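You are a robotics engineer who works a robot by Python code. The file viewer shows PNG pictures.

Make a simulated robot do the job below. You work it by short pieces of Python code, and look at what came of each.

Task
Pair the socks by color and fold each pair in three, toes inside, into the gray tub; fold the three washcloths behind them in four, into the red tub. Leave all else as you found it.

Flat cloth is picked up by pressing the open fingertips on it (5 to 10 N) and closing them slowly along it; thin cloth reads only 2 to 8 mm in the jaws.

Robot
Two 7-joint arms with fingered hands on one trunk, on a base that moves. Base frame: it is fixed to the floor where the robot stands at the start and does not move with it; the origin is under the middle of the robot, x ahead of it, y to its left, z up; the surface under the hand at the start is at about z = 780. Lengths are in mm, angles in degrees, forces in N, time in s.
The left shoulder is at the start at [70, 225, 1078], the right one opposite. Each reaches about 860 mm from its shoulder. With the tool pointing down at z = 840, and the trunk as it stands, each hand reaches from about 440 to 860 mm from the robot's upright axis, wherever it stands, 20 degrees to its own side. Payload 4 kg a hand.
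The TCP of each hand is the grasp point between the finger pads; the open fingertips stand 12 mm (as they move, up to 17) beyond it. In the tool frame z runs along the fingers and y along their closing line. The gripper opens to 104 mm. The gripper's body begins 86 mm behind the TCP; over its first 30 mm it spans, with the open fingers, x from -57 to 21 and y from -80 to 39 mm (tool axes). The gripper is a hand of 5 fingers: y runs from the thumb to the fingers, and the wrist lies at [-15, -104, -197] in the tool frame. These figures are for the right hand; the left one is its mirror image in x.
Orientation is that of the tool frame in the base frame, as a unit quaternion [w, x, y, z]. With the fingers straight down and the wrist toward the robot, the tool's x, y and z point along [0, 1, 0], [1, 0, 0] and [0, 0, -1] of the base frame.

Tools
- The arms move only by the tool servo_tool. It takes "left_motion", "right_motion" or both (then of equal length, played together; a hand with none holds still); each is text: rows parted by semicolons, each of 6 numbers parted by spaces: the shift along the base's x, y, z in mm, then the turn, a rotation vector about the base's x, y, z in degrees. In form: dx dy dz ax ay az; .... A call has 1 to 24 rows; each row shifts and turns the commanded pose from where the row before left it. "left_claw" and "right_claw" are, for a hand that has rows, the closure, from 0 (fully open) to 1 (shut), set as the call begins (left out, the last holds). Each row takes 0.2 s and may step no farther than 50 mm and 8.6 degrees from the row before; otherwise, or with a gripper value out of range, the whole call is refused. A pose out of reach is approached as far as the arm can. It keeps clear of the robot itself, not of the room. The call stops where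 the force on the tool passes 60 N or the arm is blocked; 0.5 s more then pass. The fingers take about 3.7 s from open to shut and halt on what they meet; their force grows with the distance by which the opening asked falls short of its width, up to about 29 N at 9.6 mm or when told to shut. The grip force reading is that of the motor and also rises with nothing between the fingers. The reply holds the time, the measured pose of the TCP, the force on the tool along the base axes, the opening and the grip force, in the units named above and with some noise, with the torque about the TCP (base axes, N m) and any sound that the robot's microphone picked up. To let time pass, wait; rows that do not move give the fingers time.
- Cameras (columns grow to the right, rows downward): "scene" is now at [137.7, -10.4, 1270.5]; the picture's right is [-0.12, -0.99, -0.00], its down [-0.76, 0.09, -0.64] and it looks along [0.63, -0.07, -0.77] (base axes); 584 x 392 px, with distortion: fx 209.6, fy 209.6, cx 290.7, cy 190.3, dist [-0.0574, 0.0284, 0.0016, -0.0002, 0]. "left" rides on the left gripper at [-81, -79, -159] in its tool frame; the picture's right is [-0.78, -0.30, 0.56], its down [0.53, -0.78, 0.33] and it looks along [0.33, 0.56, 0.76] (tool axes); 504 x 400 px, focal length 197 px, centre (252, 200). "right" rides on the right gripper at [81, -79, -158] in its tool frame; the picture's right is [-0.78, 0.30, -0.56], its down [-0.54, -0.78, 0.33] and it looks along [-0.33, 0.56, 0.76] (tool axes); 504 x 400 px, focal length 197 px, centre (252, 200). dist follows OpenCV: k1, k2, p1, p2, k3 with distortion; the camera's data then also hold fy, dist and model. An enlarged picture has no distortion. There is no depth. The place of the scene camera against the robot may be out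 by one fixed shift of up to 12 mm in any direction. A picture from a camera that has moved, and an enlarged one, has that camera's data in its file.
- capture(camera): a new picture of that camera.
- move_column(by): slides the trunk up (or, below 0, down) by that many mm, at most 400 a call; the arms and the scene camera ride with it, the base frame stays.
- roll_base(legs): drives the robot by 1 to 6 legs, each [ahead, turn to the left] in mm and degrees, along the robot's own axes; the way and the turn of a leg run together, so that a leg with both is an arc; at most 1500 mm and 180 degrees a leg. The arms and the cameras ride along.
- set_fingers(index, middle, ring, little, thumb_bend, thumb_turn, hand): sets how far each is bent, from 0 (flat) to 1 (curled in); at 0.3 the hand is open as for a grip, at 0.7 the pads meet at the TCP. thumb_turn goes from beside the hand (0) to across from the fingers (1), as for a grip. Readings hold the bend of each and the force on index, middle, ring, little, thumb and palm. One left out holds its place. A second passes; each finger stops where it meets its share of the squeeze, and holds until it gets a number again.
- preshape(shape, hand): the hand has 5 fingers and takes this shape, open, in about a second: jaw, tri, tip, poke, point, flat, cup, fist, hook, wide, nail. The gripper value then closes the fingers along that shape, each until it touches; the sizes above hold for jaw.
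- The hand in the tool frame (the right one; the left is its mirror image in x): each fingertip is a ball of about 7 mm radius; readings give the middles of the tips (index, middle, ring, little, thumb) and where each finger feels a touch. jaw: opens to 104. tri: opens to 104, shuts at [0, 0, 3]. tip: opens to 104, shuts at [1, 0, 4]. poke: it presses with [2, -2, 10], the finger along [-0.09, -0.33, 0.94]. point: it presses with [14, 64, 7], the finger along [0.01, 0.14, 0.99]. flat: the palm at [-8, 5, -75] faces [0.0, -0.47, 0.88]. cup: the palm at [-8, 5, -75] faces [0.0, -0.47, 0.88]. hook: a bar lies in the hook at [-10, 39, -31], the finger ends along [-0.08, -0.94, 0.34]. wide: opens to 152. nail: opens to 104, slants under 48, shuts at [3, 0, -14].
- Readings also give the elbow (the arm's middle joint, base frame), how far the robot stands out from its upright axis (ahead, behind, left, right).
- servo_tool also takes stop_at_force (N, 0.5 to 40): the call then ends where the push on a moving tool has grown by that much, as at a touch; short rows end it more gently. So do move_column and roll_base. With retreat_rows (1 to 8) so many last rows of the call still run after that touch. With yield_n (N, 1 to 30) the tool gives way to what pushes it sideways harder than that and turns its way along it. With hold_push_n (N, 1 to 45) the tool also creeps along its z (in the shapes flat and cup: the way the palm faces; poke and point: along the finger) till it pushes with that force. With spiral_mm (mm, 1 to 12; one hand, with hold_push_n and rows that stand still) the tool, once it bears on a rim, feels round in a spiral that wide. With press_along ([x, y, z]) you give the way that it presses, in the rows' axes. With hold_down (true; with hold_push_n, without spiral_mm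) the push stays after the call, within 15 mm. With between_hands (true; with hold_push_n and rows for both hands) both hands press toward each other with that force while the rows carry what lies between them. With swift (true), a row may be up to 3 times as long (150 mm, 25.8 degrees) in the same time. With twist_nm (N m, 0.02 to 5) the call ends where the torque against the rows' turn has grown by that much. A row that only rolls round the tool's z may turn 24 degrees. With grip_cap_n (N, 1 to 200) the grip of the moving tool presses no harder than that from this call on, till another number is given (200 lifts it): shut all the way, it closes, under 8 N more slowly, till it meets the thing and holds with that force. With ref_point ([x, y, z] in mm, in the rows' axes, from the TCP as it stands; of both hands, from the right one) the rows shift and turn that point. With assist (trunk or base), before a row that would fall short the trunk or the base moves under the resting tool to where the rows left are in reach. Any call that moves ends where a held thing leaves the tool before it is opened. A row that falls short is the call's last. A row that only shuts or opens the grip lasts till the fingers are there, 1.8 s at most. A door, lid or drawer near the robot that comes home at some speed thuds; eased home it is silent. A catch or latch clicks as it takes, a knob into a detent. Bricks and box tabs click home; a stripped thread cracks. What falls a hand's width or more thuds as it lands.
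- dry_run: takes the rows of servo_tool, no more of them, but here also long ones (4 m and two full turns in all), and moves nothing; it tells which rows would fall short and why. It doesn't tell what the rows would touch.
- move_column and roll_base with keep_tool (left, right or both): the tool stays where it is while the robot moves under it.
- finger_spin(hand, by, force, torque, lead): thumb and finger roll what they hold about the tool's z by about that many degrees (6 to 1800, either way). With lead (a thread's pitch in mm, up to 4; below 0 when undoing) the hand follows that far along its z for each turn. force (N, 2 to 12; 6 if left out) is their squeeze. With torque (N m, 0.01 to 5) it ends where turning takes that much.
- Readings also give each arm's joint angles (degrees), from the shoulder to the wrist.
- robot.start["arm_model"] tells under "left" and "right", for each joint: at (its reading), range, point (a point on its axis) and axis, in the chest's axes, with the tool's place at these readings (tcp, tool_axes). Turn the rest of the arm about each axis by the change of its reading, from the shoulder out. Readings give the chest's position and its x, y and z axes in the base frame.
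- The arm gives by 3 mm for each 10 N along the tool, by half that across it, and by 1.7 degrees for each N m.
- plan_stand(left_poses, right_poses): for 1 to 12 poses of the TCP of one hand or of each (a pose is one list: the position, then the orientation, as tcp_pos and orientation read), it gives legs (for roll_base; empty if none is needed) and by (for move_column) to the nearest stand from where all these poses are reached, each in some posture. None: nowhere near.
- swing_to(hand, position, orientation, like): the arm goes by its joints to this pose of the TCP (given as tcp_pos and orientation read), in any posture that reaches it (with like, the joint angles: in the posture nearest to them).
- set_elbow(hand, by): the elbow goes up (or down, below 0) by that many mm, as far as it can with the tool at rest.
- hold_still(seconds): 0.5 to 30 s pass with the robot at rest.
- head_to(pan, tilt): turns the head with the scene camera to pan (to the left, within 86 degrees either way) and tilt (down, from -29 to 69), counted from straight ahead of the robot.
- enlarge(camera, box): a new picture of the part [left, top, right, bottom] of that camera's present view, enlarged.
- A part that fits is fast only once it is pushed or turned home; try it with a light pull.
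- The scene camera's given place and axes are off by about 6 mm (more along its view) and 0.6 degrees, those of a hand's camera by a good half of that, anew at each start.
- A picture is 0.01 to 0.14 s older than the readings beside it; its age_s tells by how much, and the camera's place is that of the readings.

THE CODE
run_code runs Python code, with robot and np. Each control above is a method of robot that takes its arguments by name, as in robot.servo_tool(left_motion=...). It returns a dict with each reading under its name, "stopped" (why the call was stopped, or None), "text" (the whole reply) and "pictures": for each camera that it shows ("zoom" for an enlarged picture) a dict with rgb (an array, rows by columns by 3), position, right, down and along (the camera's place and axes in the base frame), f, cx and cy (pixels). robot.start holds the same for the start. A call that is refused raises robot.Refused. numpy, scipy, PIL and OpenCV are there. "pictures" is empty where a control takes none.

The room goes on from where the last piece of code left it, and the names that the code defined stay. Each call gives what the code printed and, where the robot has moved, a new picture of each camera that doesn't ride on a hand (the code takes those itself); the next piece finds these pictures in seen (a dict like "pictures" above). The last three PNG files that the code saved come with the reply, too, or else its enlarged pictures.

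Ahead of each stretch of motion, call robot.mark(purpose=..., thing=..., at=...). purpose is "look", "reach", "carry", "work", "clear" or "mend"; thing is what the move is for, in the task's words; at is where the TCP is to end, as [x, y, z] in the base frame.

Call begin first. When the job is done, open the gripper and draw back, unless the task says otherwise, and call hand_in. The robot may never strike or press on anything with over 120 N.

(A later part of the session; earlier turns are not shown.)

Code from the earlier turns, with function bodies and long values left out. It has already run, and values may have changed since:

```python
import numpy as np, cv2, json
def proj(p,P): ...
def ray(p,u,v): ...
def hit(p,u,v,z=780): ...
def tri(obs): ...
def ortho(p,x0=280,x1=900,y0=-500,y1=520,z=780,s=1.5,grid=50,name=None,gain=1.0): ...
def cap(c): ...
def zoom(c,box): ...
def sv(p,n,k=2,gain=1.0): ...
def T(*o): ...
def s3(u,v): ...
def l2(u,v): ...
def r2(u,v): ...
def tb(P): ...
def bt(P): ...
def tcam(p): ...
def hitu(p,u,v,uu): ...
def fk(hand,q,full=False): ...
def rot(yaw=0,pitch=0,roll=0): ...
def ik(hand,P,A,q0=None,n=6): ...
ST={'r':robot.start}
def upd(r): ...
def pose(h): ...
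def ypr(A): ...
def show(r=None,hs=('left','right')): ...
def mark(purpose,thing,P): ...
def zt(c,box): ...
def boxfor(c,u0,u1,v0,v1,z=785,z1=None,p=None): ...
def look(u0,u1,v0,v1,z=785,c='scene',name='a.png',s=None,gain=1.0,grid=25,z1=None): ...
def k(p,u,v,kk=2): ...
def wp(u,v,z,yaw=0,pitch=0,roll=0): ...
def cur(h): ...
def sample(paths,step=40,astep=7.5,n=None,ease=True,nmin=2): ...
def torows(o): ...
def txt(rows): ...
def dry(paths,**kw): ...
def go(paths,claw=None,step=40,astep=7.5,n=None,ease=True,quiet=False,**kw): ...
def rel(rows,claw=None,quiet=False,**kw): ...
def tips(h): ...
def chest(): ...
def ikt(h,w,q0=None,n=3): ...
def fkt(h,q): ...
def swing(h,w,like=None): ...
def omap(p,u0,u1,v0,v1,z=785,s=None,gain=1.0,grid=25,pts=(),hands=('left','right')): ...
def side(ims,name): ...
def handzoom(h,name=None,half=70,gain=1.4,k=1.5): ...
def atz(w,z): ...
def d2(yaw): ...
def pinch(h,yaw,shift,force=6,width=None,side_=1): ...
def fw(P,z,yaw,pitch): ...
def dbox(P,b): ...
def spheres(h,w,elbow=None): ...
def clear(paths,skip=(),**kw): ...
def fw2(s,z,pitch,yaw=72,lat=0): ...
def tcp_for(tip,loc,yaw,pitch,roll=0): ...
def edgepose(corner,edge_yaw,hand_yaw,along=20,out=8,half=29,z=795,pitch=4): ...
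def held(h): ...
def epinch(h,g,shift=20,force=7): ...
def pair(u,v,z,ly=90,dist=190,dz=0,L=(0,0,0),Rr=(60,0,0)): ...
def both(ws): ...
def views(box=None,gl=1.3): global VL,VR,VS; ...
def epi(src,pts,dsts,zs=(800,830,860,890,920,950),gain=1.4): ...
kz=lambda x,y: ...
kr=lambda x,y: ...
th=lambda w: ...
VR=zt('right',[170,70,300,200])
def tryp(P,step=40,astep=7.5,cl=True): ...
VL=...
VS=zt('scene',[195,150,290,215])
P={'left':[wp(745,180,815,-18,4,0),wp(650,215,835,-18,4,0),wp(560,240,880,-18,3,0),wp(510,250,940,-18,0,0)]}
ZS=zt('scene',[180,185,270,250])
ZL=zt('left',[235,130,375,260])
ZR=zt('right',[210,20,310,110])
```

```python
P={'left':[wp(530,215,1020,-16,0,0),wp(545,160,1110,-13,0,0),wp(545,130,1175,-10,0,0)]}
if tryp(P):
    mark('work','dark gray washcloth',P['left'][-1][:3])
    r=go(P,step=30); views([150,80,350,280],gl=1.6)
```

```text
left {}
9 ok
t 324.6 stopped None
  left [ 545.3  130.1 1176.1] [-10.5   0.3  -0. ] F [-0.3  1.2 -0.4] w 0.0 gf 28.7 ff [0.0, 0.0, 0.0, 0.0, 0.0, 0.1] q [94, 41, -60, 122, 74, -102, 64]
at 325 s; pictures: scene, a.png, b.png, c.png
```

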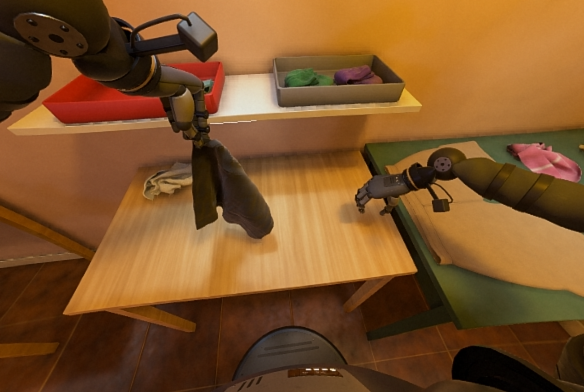

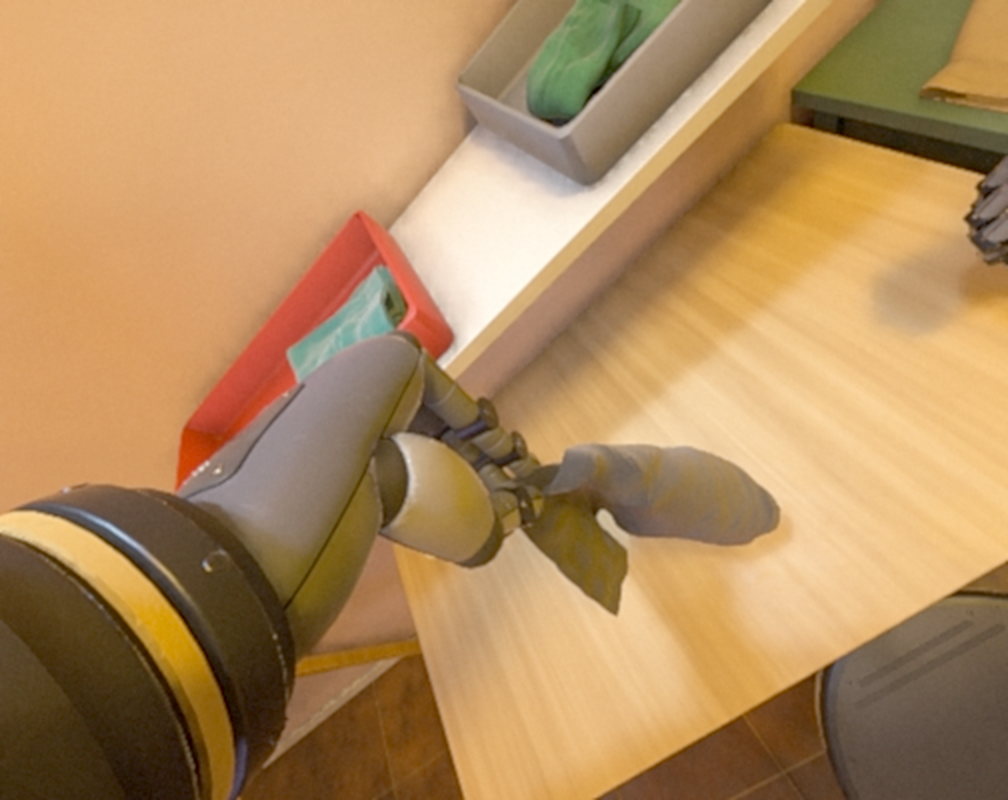

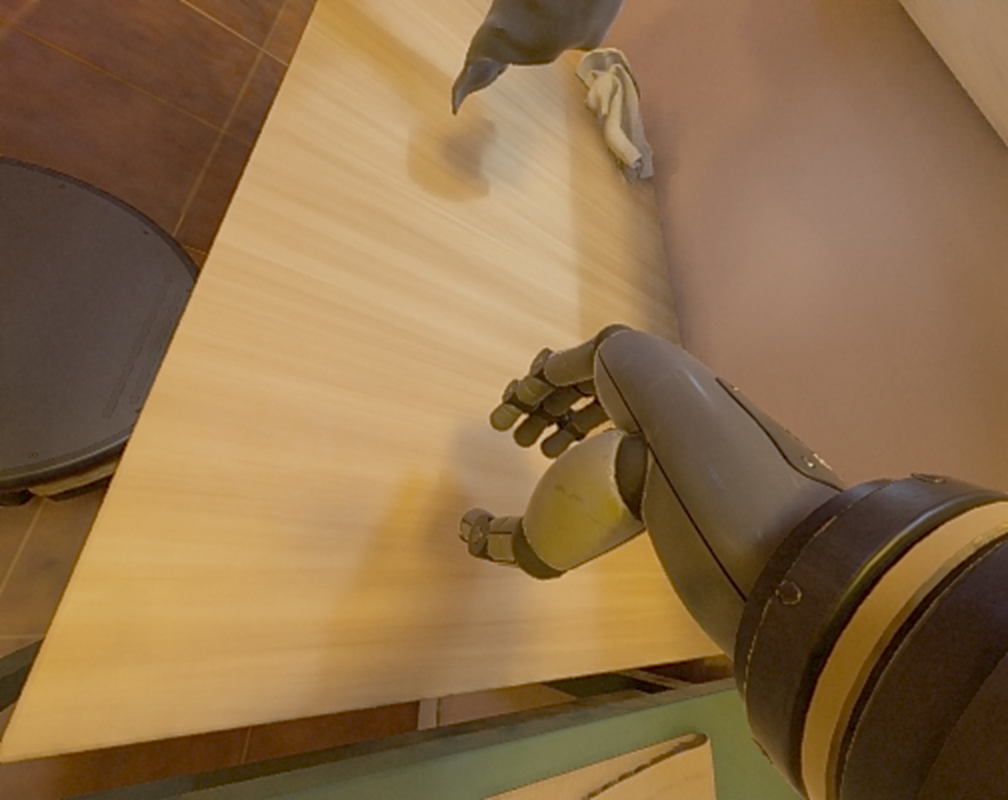

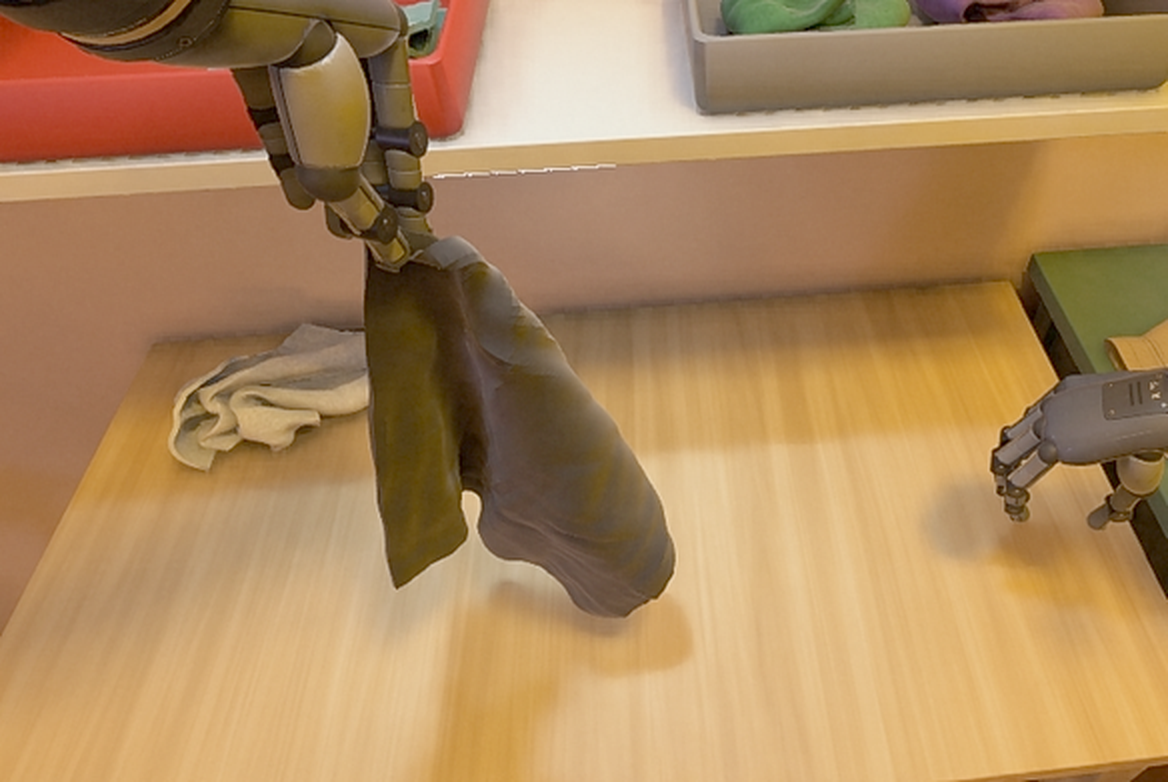

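```python
T(k(VS,398,587),k(VL,617,613)); T(k(VS,627,616),k(VR,456,113))
P={'left':[wp(535,95,1165,-88,0,0)]}
if tryp(P):
    mark('work','dark gray washcloth',P['left'][-1][:3])
    r=go(P,step=30,astep=6.5); views([170,90,350,280],gl=1.6)
```

```text
[499. 203. 932.] [array([-1.8,  0.1]), array([ 0.9, -0.8])]
[511.  61. 836.] [array([0.1, 0.3]), array([0.2, 0. ])]
left {}
13 ok
t 330.2 stopped None
  left [ 534.7   94.9 1163.9] [-87.6   0.1  -0.1] F [-0.2  0.5  0.3] w 0.0 gf 29.1 ff [0.0, 0.1, 0.1, 0.0, 0.0, 0.0] q [83, 36, -51, 103, 106, -90, -18]
at 331 s; pictures: scene, a.png, b.png, c.png
```

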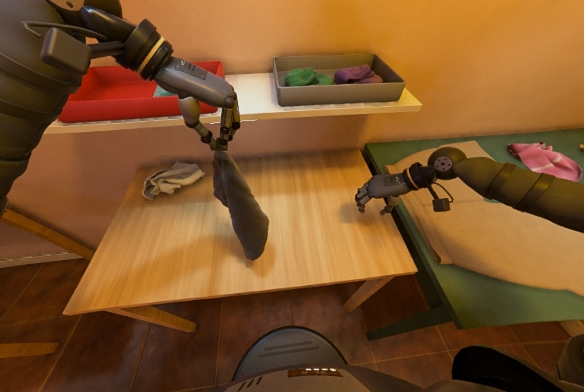

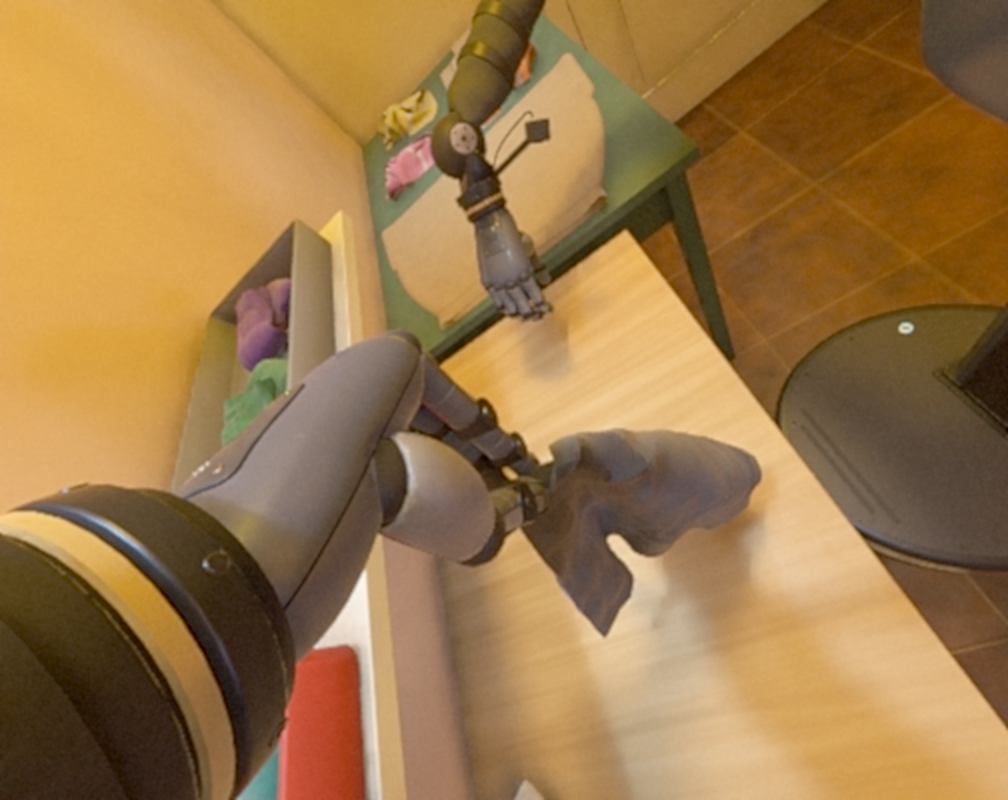

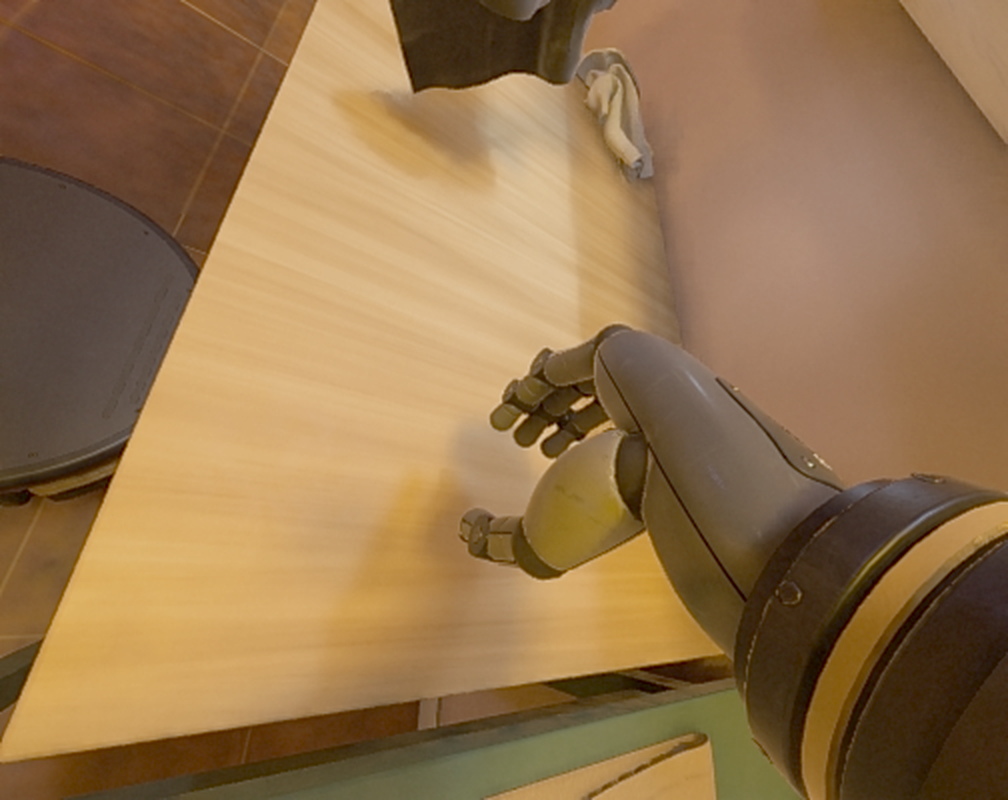

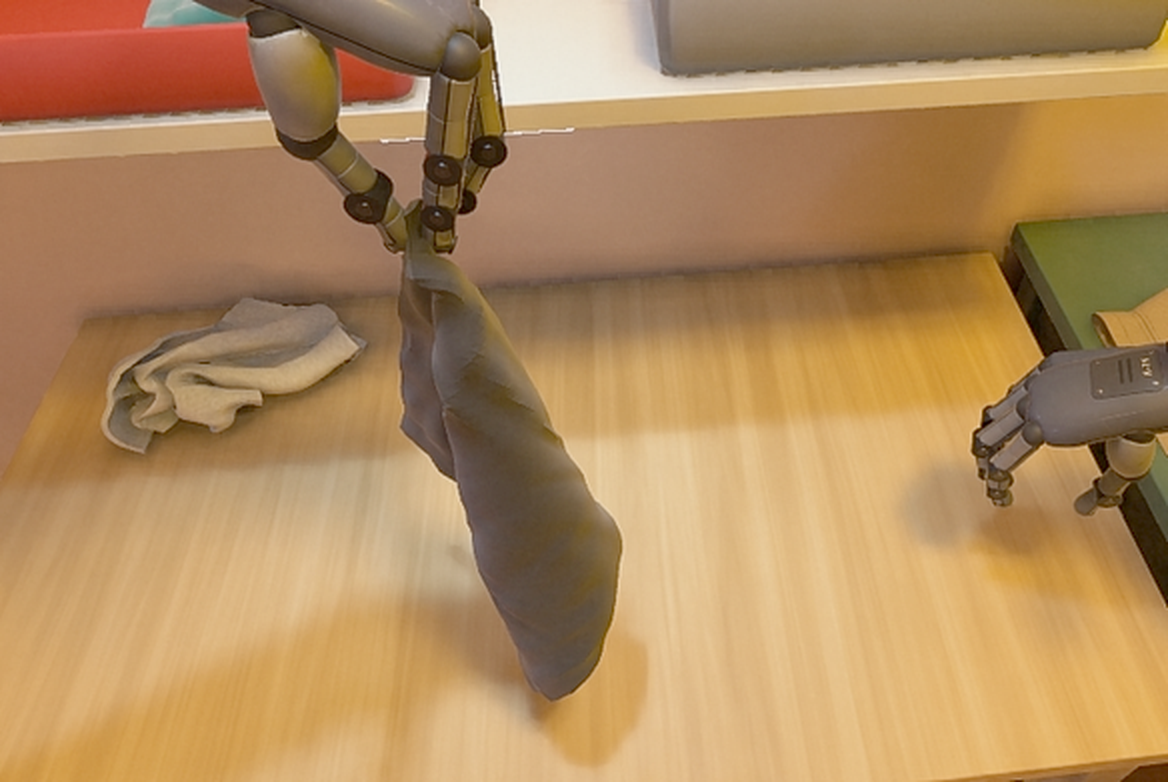

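```python
P={'left':[wp(545,30,1125,-88,0,0),wp(552,60,1060,-88,0,0),wp(556,150,965,-88,0,0),wp(558,255,875,-88,0,0)],
   'right':[wp(538,-255,889,72,0,0),wp(545,-225,889,76,0,0),wp(555,-185,889,80,0,0),wp(565,-140,889,85,0,0)]}
if tryp(P):
    mark('work','dark gray washcloth',P['left'][-1][:3])
    r=go(P,claw={'right':0.58},step=26); views([160,150,340,290],gl=1.6)
```

```text
left {'shelf': (69, 10)}
right {'shelf': (69, 12)}
hands (204, 5)
13 ok
t 336.7 stopped None
  left [558.4 255.2 875.2] [-88.   -0.2  -0. ] F [-0.1  0.1  1.4] w 0.0 gf 29.0 ff [0.0, 0.1, 0.0, 0.0, 0.0, 0.1] q [47, 57, -55, 96, 100, -70, -62]
  right [ 564.9 -139.7  888.9] [84.8 -0.   0.2] F [ 1.3 -0.3 -0.6] w 44.5 gf 0.0 ff [0.0, 0.0, 0.0, 0.0, 0.0, 0.0] q [63, 52, -75, 101, 98, -58, -45]
at 337 s; pictures: scene, a.png, b.png, c.png
```

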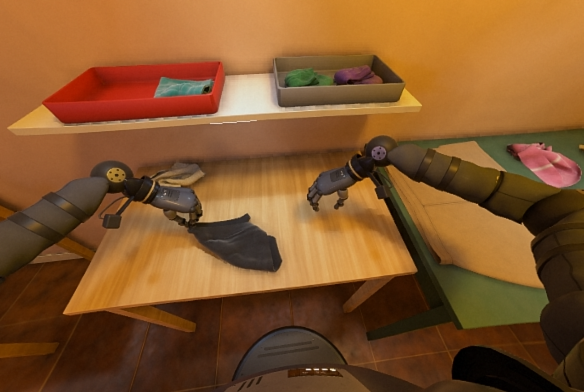

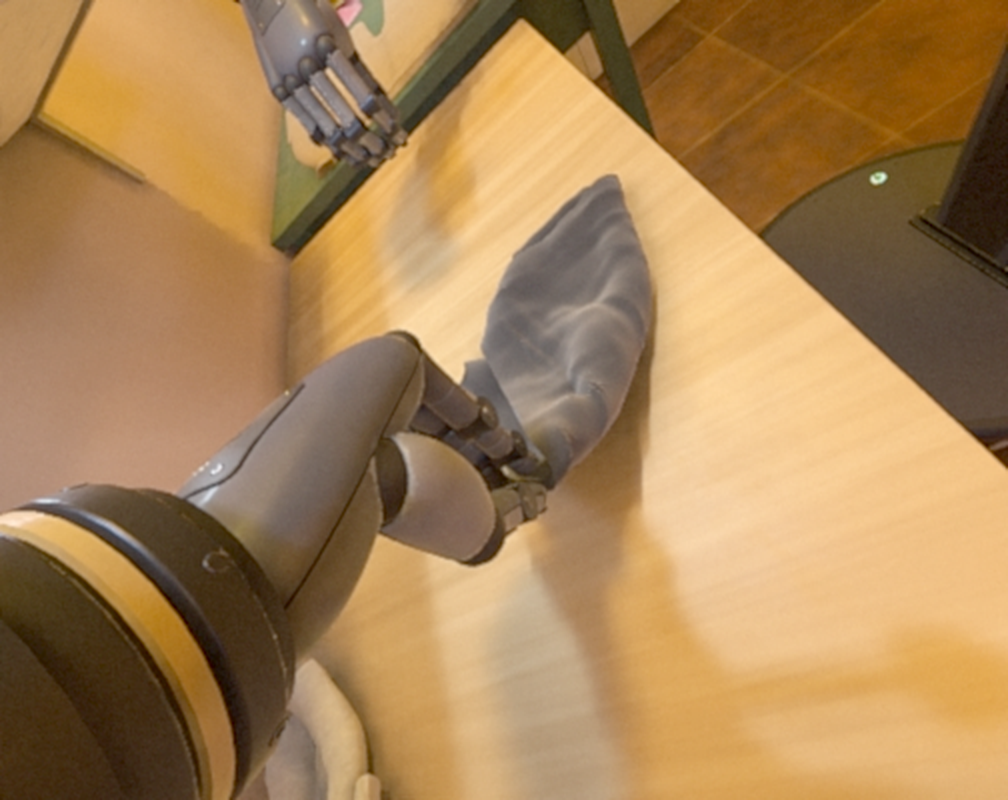

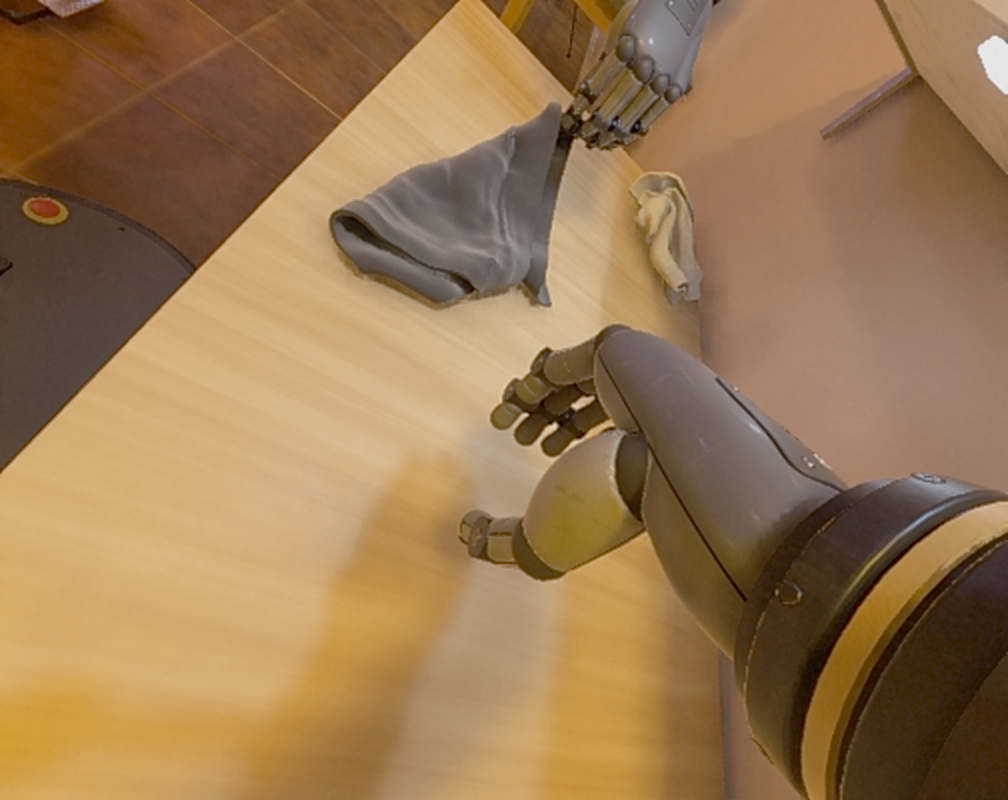

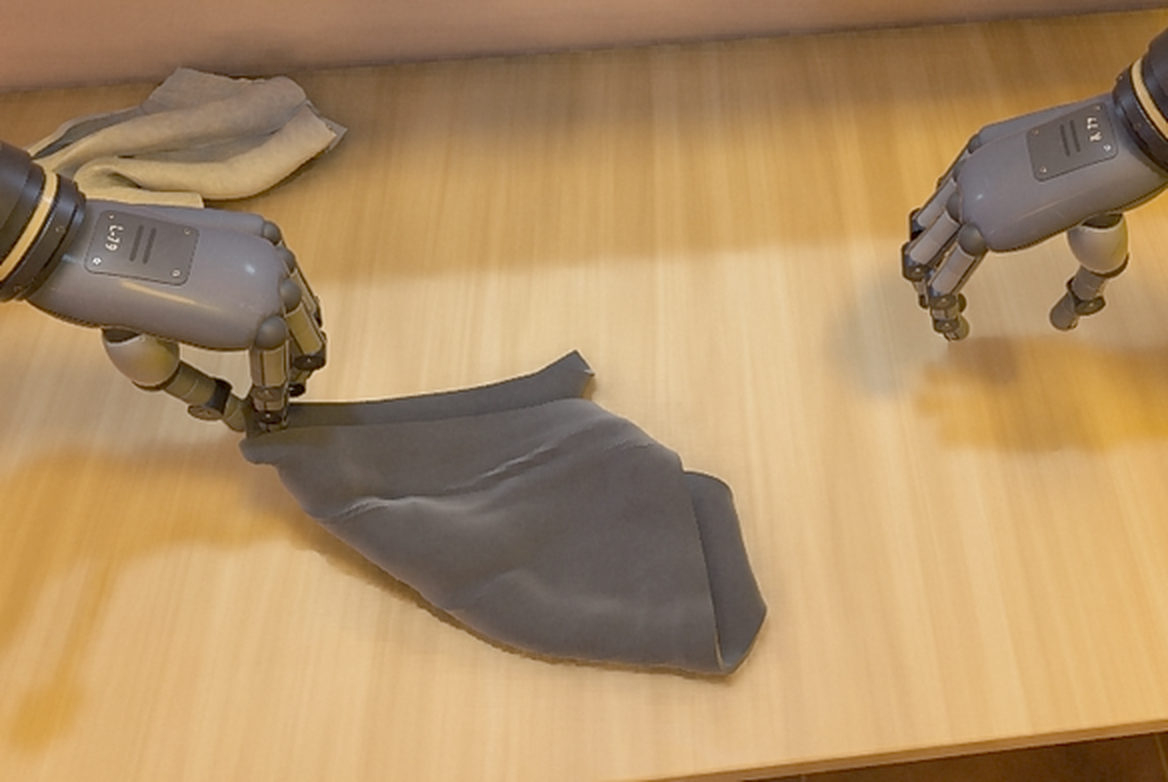

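```python
ZS=zt('scene',[215,198,290,255]); sv(ZS,'a.png',gain=1.8)
ZR=zt('right',[215,105,295,170]); sv(ZR,'b.png',gain=1.8)
side([omap(p,480,680,-10,200,785,gain=1.8,s=4,hands=()) for p in (ZS,ZR)],'c.png')
```

```text
at 337 s; pictures: a.png, b.png, c.png
```

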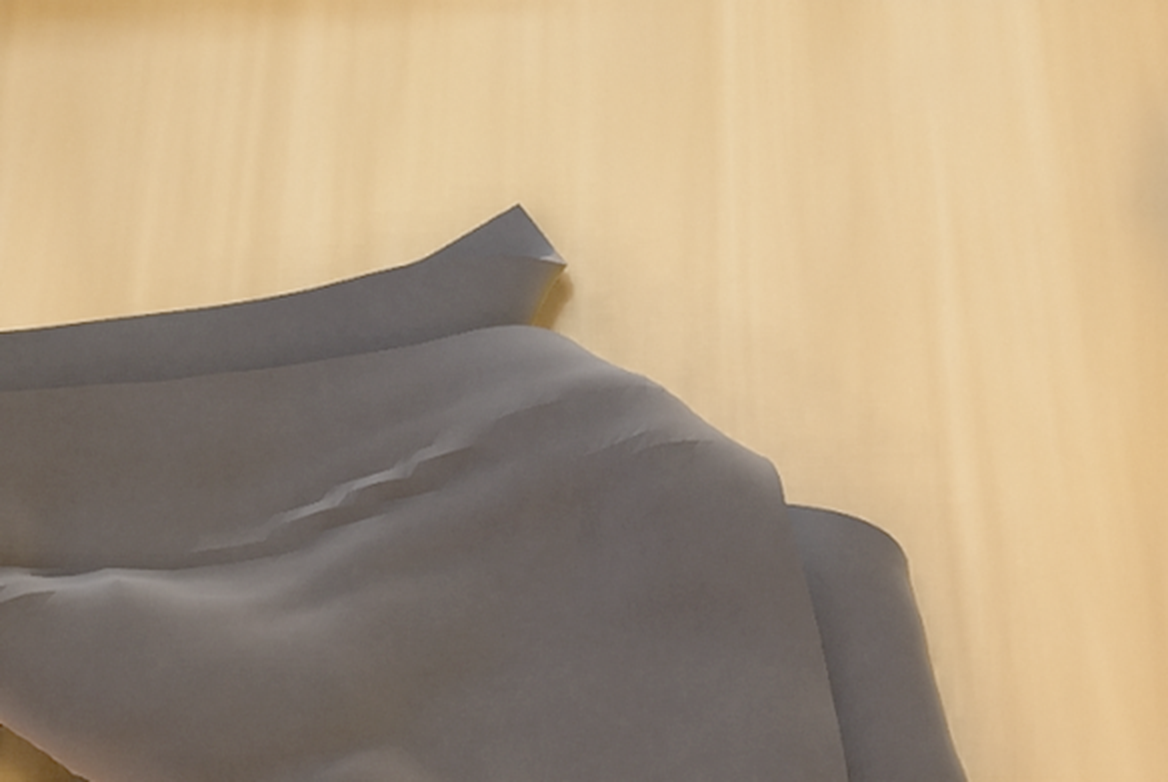

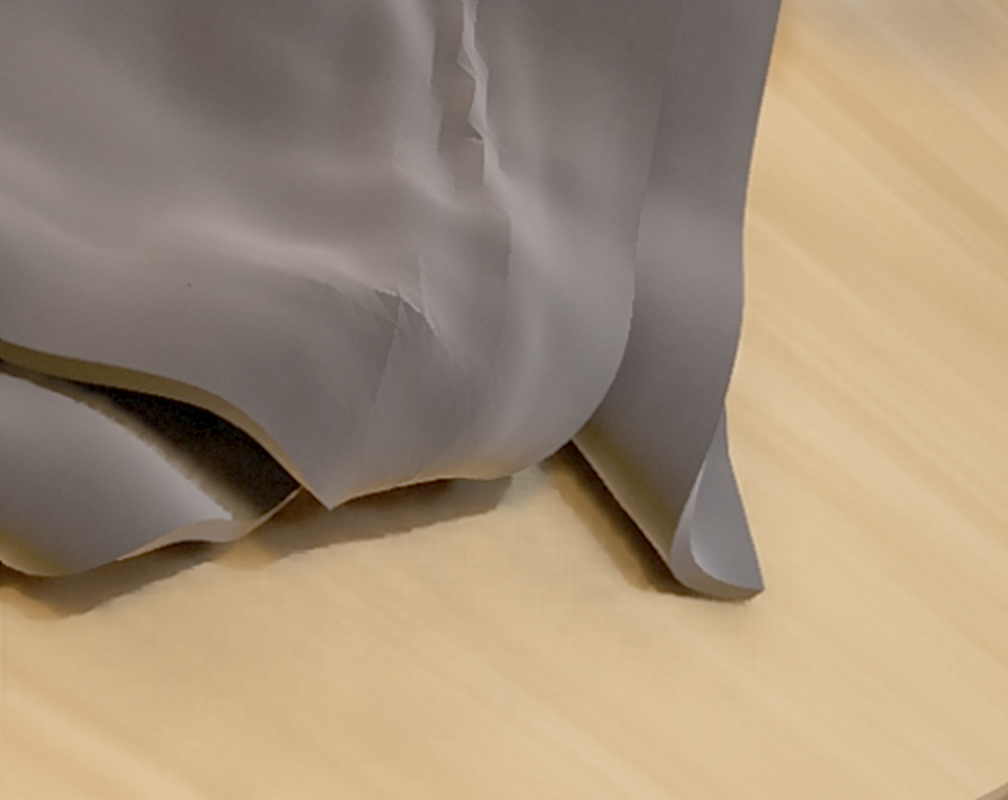

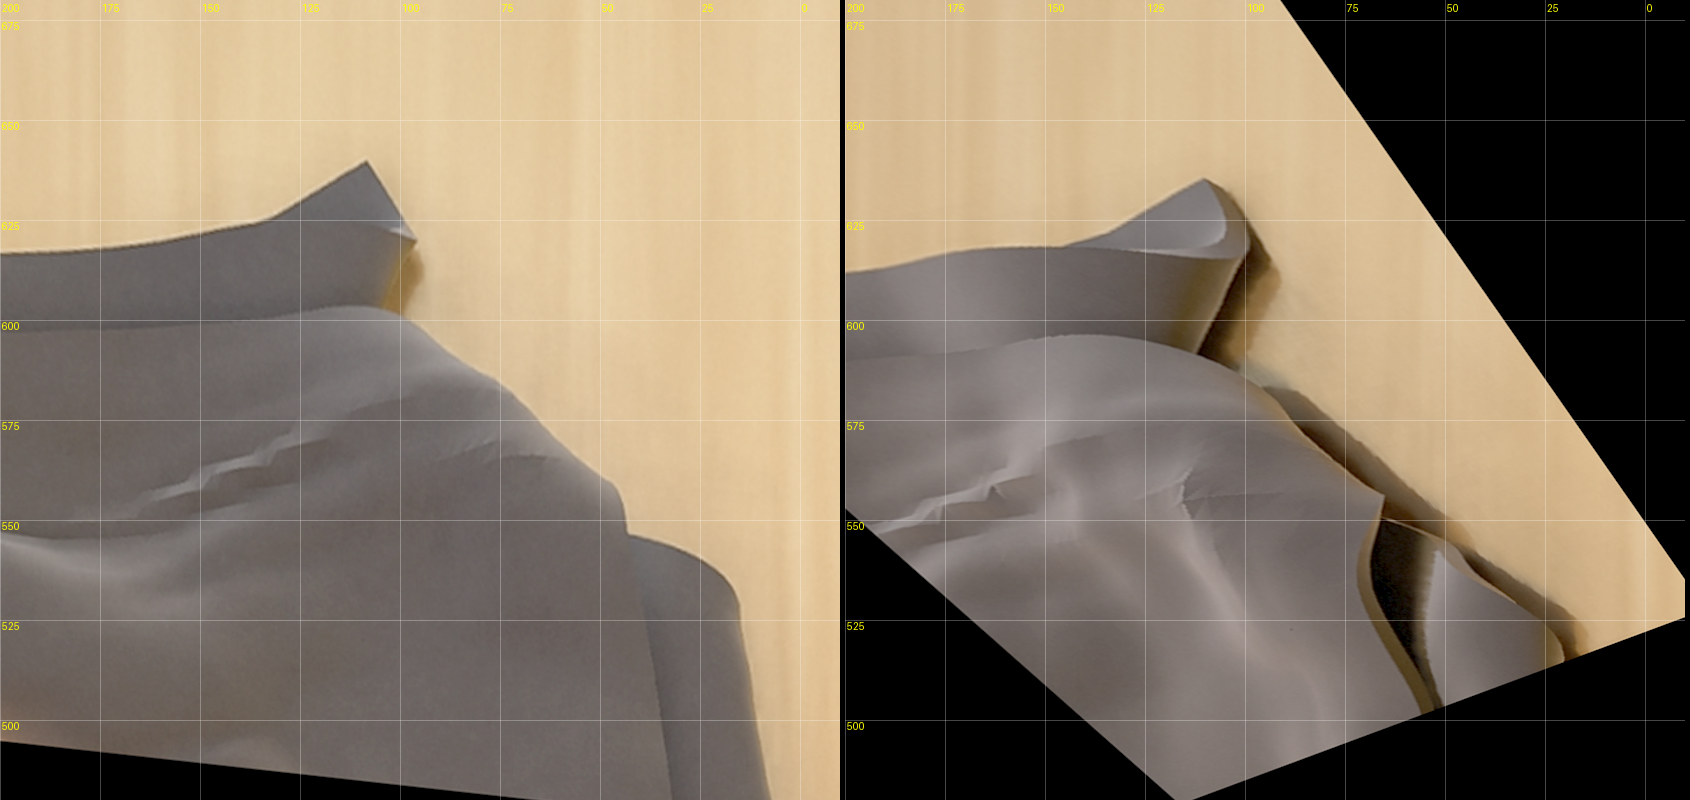

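```python
am=robot.start['arm_model']; print([j['range'] for j in am['left']['joints']] if 'joints' in am['left'] else am['left'].keys())
for w in [wp(600,100,1170,40,0,0),wp(600,100,1170,60,0,0),wp(600,100,1170,40,25,0),wp(610,120,1170,60,25,0),wp(610,120,1170,75,20,-20),wp(610,120,1170,75,0,-30),wp(600,150,1170,85,0,-40)]:
    q,e,_=ikt('left',w,np.array([94,41,-60,122,74,-102,64.]),3); print(w,q.round(0),round(e,1))
for w in [wp(520,80,940,-30,0,60),wp(520,80,940,-45,0,60),wp(520,80,940,-60,0,60),wp(520,80,940,-45,0,75),wp(520,80,940,-70,0,70)]:
    q,e,_=ikt('right',w,np.array([55,38,-96,120,0,-80,60.]),3); print(w,q.round(0),round(e,1),rot(*w[3:])[:,2].round(2),rot(*w[3:])[:,0].round(2))
```

```text
dict_keys(['at', 'range', 'point', 'axis', 'slides', 'tcp', 'tool_axes'])
[ 600.  100. 1170.   40.    0.    0.] [ 132.   18. -112.  100.   94.  -92.  112.] 0.0
[ 600.  100. 1170.   60.    0.    0.] [ 135.   11. -119.   92.  105.  -97.  126.] 0.0
[ 600.  100. 1170.   40.   25.    0.] [ 138.    7. -120.  110.   81.  -97.  129.] 0.0
[ 610.  120. 1170.   60.   25.    0.] [ 138.   -1. -127.   96.   95. -102.  133.] 0.0
[ 610.  120. 1170.   75.   20.  -20.] [ 139.    2. -126.  102.   94. -100.  156.] 0.0
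[ 610.  120. 1170.   75.    0.  -30.] [ 134.   19. -115.  110.   87.  -94.  165.] 0.0
[ 600.  150. 1170.   85.    0.  -40.] [ 116.   28.  -97.  116.   71. -115.  172.] 16.6
[520.  80. 940. -30.   0.  60.] [  4.   9. -51. 126. -28. -66. 106.] 0.0 [ 0.43  0.75 -0.5 ] [0.25 0.43 0.87]
[520.  80. 940. -45.   0.  60.] [  2.   1. -56. 122. -47. -76. 116.] 0.0 [ 0.61  0.61 -0.5 ] [0.35 0.35 0.87]
[520.  80. 940. -60.   0.  60.] [  2.  -7. -59. 114. 118.  86. -55.] 0.0 [ 0.75  0.43 -0.5 ] [0.43 0.25 0.87]
[520.  80. 940. -45.   0.  75.] [  3.   9. -61. 118. 123.  66. -40.] 0.0 [ 0.68  0.68 -0.26] [0.18 0.18 0.97]
[520.  80. 940. -70.   0.  70.] [  1.  -9. -62. 105. 105.  88. -38.] 0.0 [ 0.88  0.32 -0.34] [0.32 0.12 0.94]
at 337 s; pictures: none, as the robot has not moved
```

```python
print(am['left']['range']); print(am['right']['range'])
def track(h,path,step=30,astep=7.5,q=None,w0=None):
    ws=sample({h:path},step,astep,None,True)[h]; q=np.array(ST['r'][h+'_joint angles']) if q is None else q; out=[]
    for w in ws:
        q,e,_=ikt(h,w,q,1); out.append((q.round(0).astype(int).tolist(),round(float(e),1)))
    for o in out[::max(1,len(out)//6)]+[out[-1]]: print(o)
    return q
tryp({'left':[wp(575,180,1000,-70,0,0),wp(590,120,1150,-20,0,0),wp(595,100,1170,50,0,0)]},astep=8.4)
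tryp({'right':[wp(540,-120,930,40,0,20),wp(480,-20,970,-35,0,60),wp(520,80,940,-35,0,60)]},astep=8.4)
```

```text
[[-66.0, 170.0], [-23.0, 147.0], [-147.0, 147.0], [2.0, 144.0], [-164.0, 164.0], [-115.0, 115.0], [-172.0, 172.0]]
[[-66.0, 170.0], [-23.0, 147.0], [-147.0, 147.0], [2.0, 144.0], [-164.0, 164.0], [-115.0, 115.0], [-172.0, 172.0]]
left {'shelf': (40, 8), 'red': (39, 10)}
22 ok
right {'shelf': (69, 0)}
27 right hand would fall short: row 16, 17, 18, 19, 20 (row 16: joint 4 at its end (1 is at the shoulder); short by 5.0 mm and 3.0 degrees; another posture of the arm reaches the last pose; with assist the robot looks for a place from which the rows are in reach)
right fingertips at the last pose, as now bent (base frame): [[546.0, -80.0, 943.0], [539.0, -86.0, 929.0], [531.0, -94.0, 917.0], [518.0, -107.0, 910.0], [505
at 337 s; pictures: scene
```

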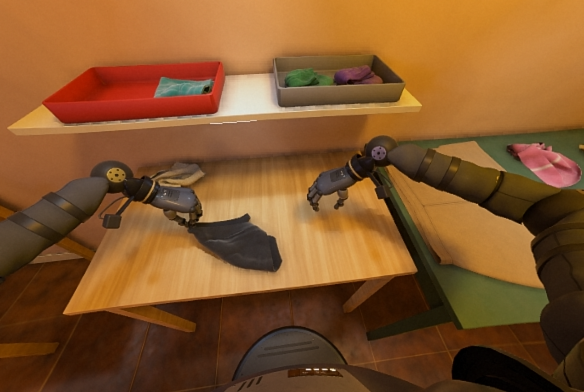

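```python
P={'left':[wp(565,215,965,-75,0,0),wp(575,175,1075,-40,0,0),wp(590,160,1160,0,0,0),wp(600,160,1170,50,0,0)],
   'right':[wp(560,-125,910,62,0,10),wp(548,-85,935,30,0,25),wp(525,-25,955,-3,0,44),wp(495,45,968,-32,0,60)]}
if tryp(P,astep=8.4):
    mark('mend','dark gray washcloth',P['left'][-1][:3])
    r=go(P,step=34,astep=7.5); views([150,80,350,280],gl=1.6)
```

```text
left {'shelf': (43, 10), 'red': (43, 13)}
right {'shelf': (69, 0)}
hands (197, 15)
22 ok
t 341.5 stopped None
  left [ 600.   159.4 1170.2] [49.9  0.1 -0.1] F [ 0.5 -0.7  0.1] w 0.0 gf 29.1 ff [0.0, 0.0, 0.1, 0.0, 0.1, 0.1] q [115, 29, -92, 103, 80, -114, 115]
  right [495.1  45.3 968.4] [-32.2   0.1  60. ] F [-1.4 -0.6  0.2] w 44.5 gf 0.0 ff [0.0, 0.0, 0.1, 0.0, 0.0, 0.1] q [24, 24, -70, 136, -25, -84, 128]
at 342 s; pictures: scene, a.png, b.png, c.png
```

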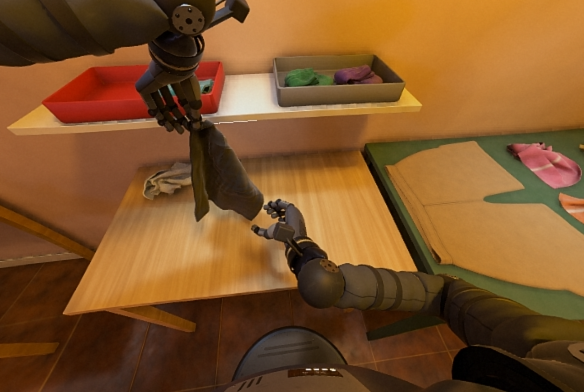

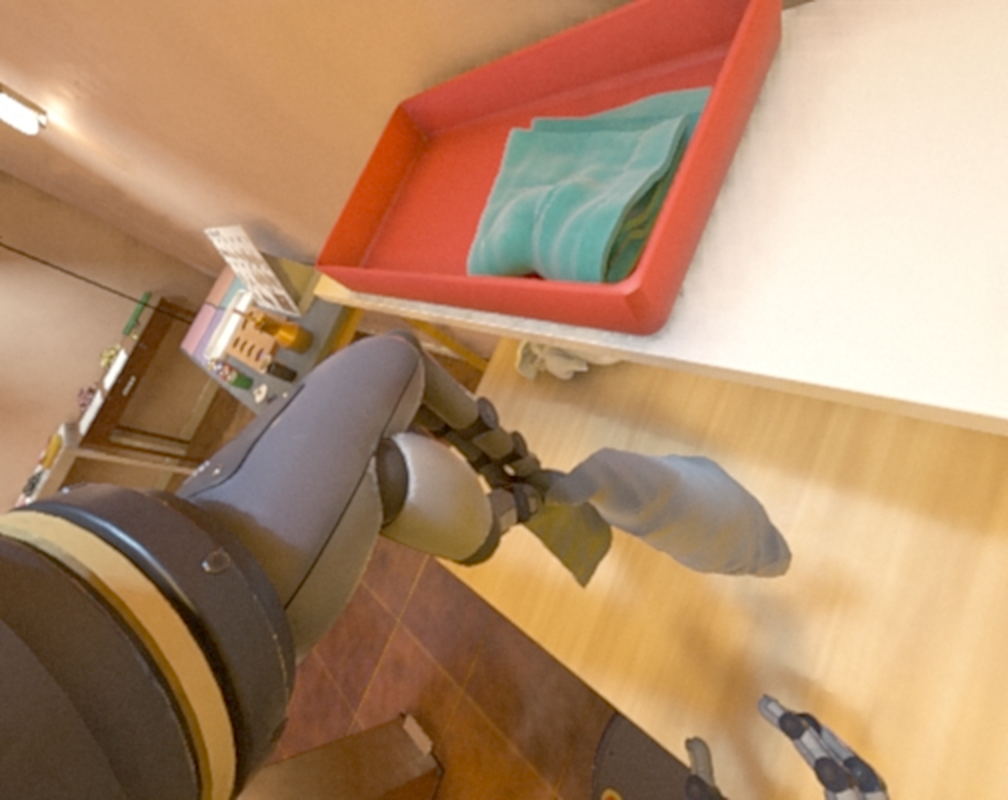

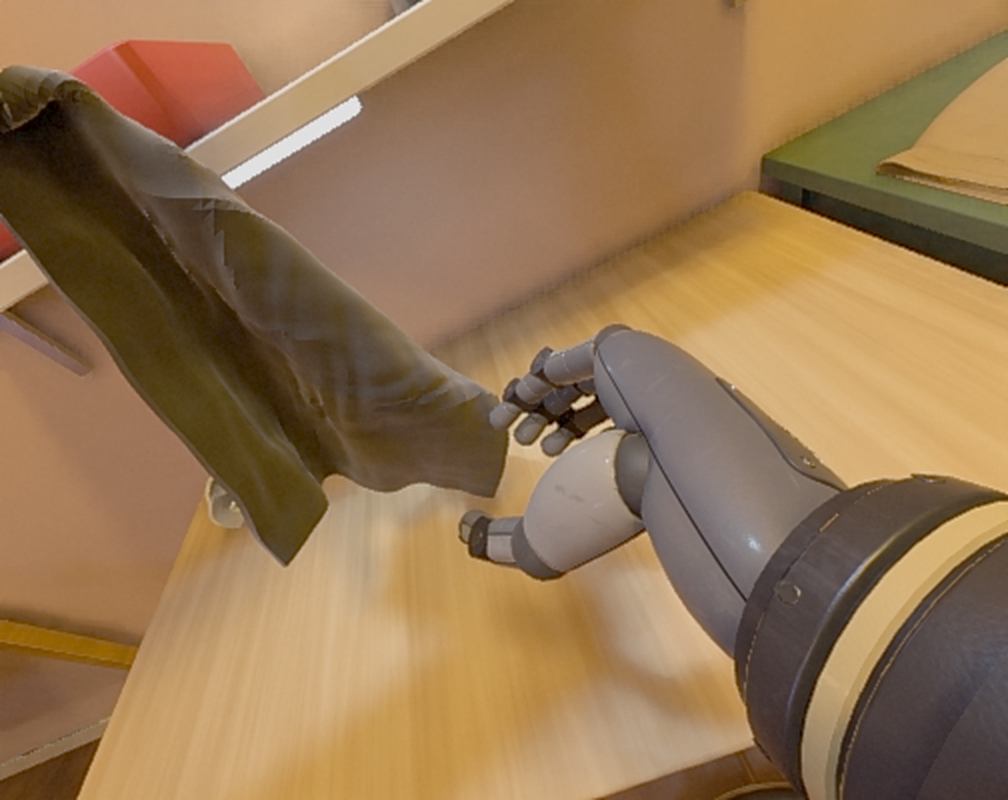

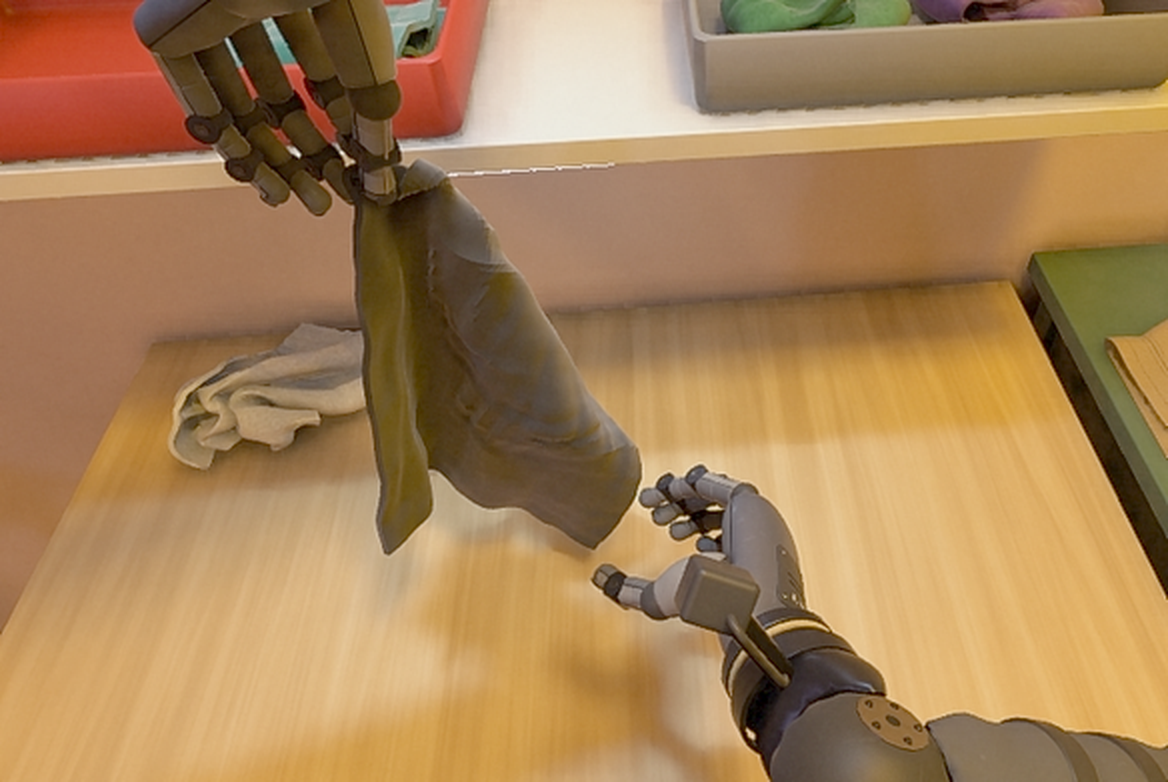

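```python
C=T(k(VS,388,555),k(VL,585,588),k(VR,285,567)); T(k(VL,585,588),k(VR,285,567)); T(k(VS,388,555),k(VR,285,567))
D=T(k(VS,432,511),k(VL,611,541),k(VR,328,508)); T(k(VS,594,549),k(VR,493,497))
def curve(pa,A,pb,B,n=8):
    """match polyline A (in pa) to polyline B (in pb), 2x pixels"""
    A=np.array(A,float); B=np.array(B,float)
    Bd=np.concatenate([np.linspace(B[i],B[i+1],30) for i in range(len(B)-1)]); out=[]
    for a in A:
        best=min(((np.abs(np.concatenate(tri((k(pa,*a),k(pb,*b)))[1])).sum(),tuple(b)) for b in Bd))
        X,e=tri((k(pa,*a),k(pb,*best[1]))); out.append(X); print(a,np.round(best[1]),X.round(0),round(best[0],1))
    return np.array(out)
E=curve(VS,[(376,520),(381,490),(375,445),(364,390),(362,330)],VR,[(285,567),(245,525),(237,500),(205,467),(160,420),(120,365),(95,330),(40,270),(0,215)])
zr=zt('right',[80,190,200,300]); sv(zr,'a.png',gain=2)
```

```text
[516. 196. 945.] [array([ 7., -1.]), array([-5.3, -1.7]), array([1.8, 0.1])]
[516. 189. 948.] [array([-2.9,  0.3]), array([ 4.6, -3. ])]
[524. 210. 936.] [array([ 0.2, -1. ]), array([0. , 1.1])]
[566. 189. 925.] [array([ 0.6, -1.4]), array([-1.3,  0. ]), array([1.5, 0.5])]
[549.  81. 878.] [array([ 0.2, -0.4]), array([-0. ,  0.5])]
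[376. 520.] [259. 539.] [536. 212. 958.] 0.4
[381. 490.] [240. 509.] [540. 201. 984.] 0.0
[375. 445.] [200. 462.] [ 548.  194. 1019.] 0.1
[364. 390.] [148. 403.] [ 559.  189. 1056.] 0.3
[362. 330.] [ 91. 326.] [ 568.  178. 1094.] 0.0
at 344 s; pictures: a.png
```

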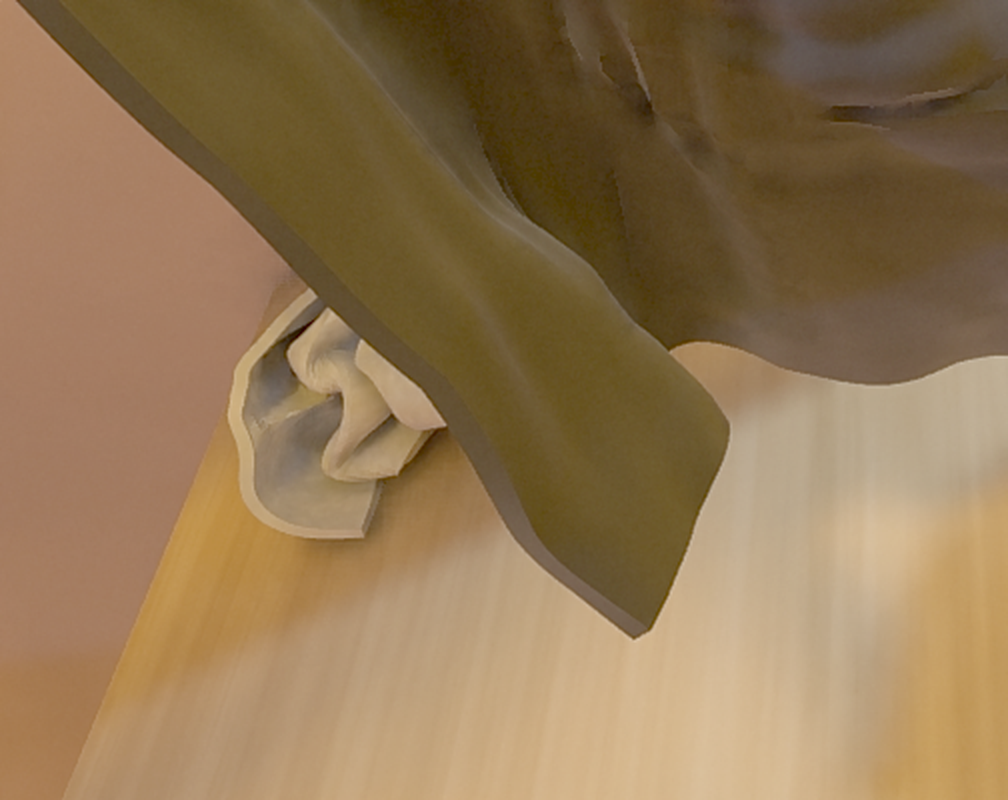

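```python
ZS=zt('scene',[170,170,250,240]); ZR=zt('right',[80,190,200,300]); ZL=zt('left',[250,230,330,310])
side([sv(ZS,'a.png',gain=1.9,k=1.2),sv(ZR,'a.png',gain=2,k=1.2),sv(ZL,'a.png',gain=1.6,k=1.2)],'a.png')
q0=np.array(ST['r']['right_joint angles'])
for v in (200,130,60):
  for yaw in (-70,-90):
    w=wp(545,v,955,yaw,0,65); print(v,yaw,end=' '); tryp({'right':[wp(500,v-30,975,yaw+10,0,63),w]},cl=False); q,e,_=ikt('right',w,q0,1); print('    ',q.round(0),round(e,1))
```

```text
200 -70 8 right hand would fall short: row 5, 6, 7 (row 5: the arm would meet the robot's body; short by 11.0 mm and 3.0 degrees; no clear posture reaches the last pose from here; it does with the base -100.0 mm ahead and 0.0 to the left and the trunk moved by -150.0; it does with the tool turned by [13.0, 1.0, 27.0] degrees about the base axes; with assist the robot looks for a place from which the rows are in reach)
right fi
     [  30.  -23.  -77.   79.  -49. -109.  153.] 0.1
200 -90 10 right hand would fall short: row 5, 6, 7, 8, 9 (row 5: the arm would meet the robot's body; short by 14.0 mm and 5.0 degrees; no clear posture reaches the last pose from here; it does with the tool turned by [14.0, 18.0, 19.0] degrees about the base axes; with assist the robot looks for a place from which the rows are in reach)
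right fingertips at the last pose, as now bent (base frame): [[577.0, 17.0, 959.0], [570.0
     [  31.  -23.  -78.   76.  -49. -115.  161.] 48.7
130 -70 8 ok
     [ 12. -17. -64.  96. -67. -96. 139.] 0.0
130 -90 10 right hand would fall short: row 6, 7, 8, 9 (row 6: the arm would meet the robot's body; short by 6.0 mm and 4.0 degrees; no clear posture reaches the last pose from here; it does with the tool turned by [12.0, -3.0, 27.0] degrees about the base axes; with assist the robot looks for a place from which the rows are in reach)
right fingertips at the last pose, as now bent (base frame): [[558.0, -50.0, 959.0], [551.0, -
     [  22.  -23.  -68.   81.  -65. -115.  152.] 11.8
60 -70 8 ok
     [  5.  -9. -58. 109. -68. -90. 132.] 0.0
60 -90 10 right hand would fall short: row 8, 9 (row 8: the arm would meet the robot's body; short by 29.0 mm and 6.0 degrees; the last pose is in reach with the trunk moved by -250.0 mm; with assist the robot looks for a place from which the rows are in reach)
right fingertips at the last pose, as now bent (base frame): [[539.0, -118.0, 959.0], [532.0, -116.0, 943.0], [522.0, -114.0, 930.0], [505.0, -111.0, 922.0], [551.0, -6
     [   9.  -20.  -57.   93.  -78. -105.  142.] 0.0
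at 345 s; pictures: scene, a.png
```

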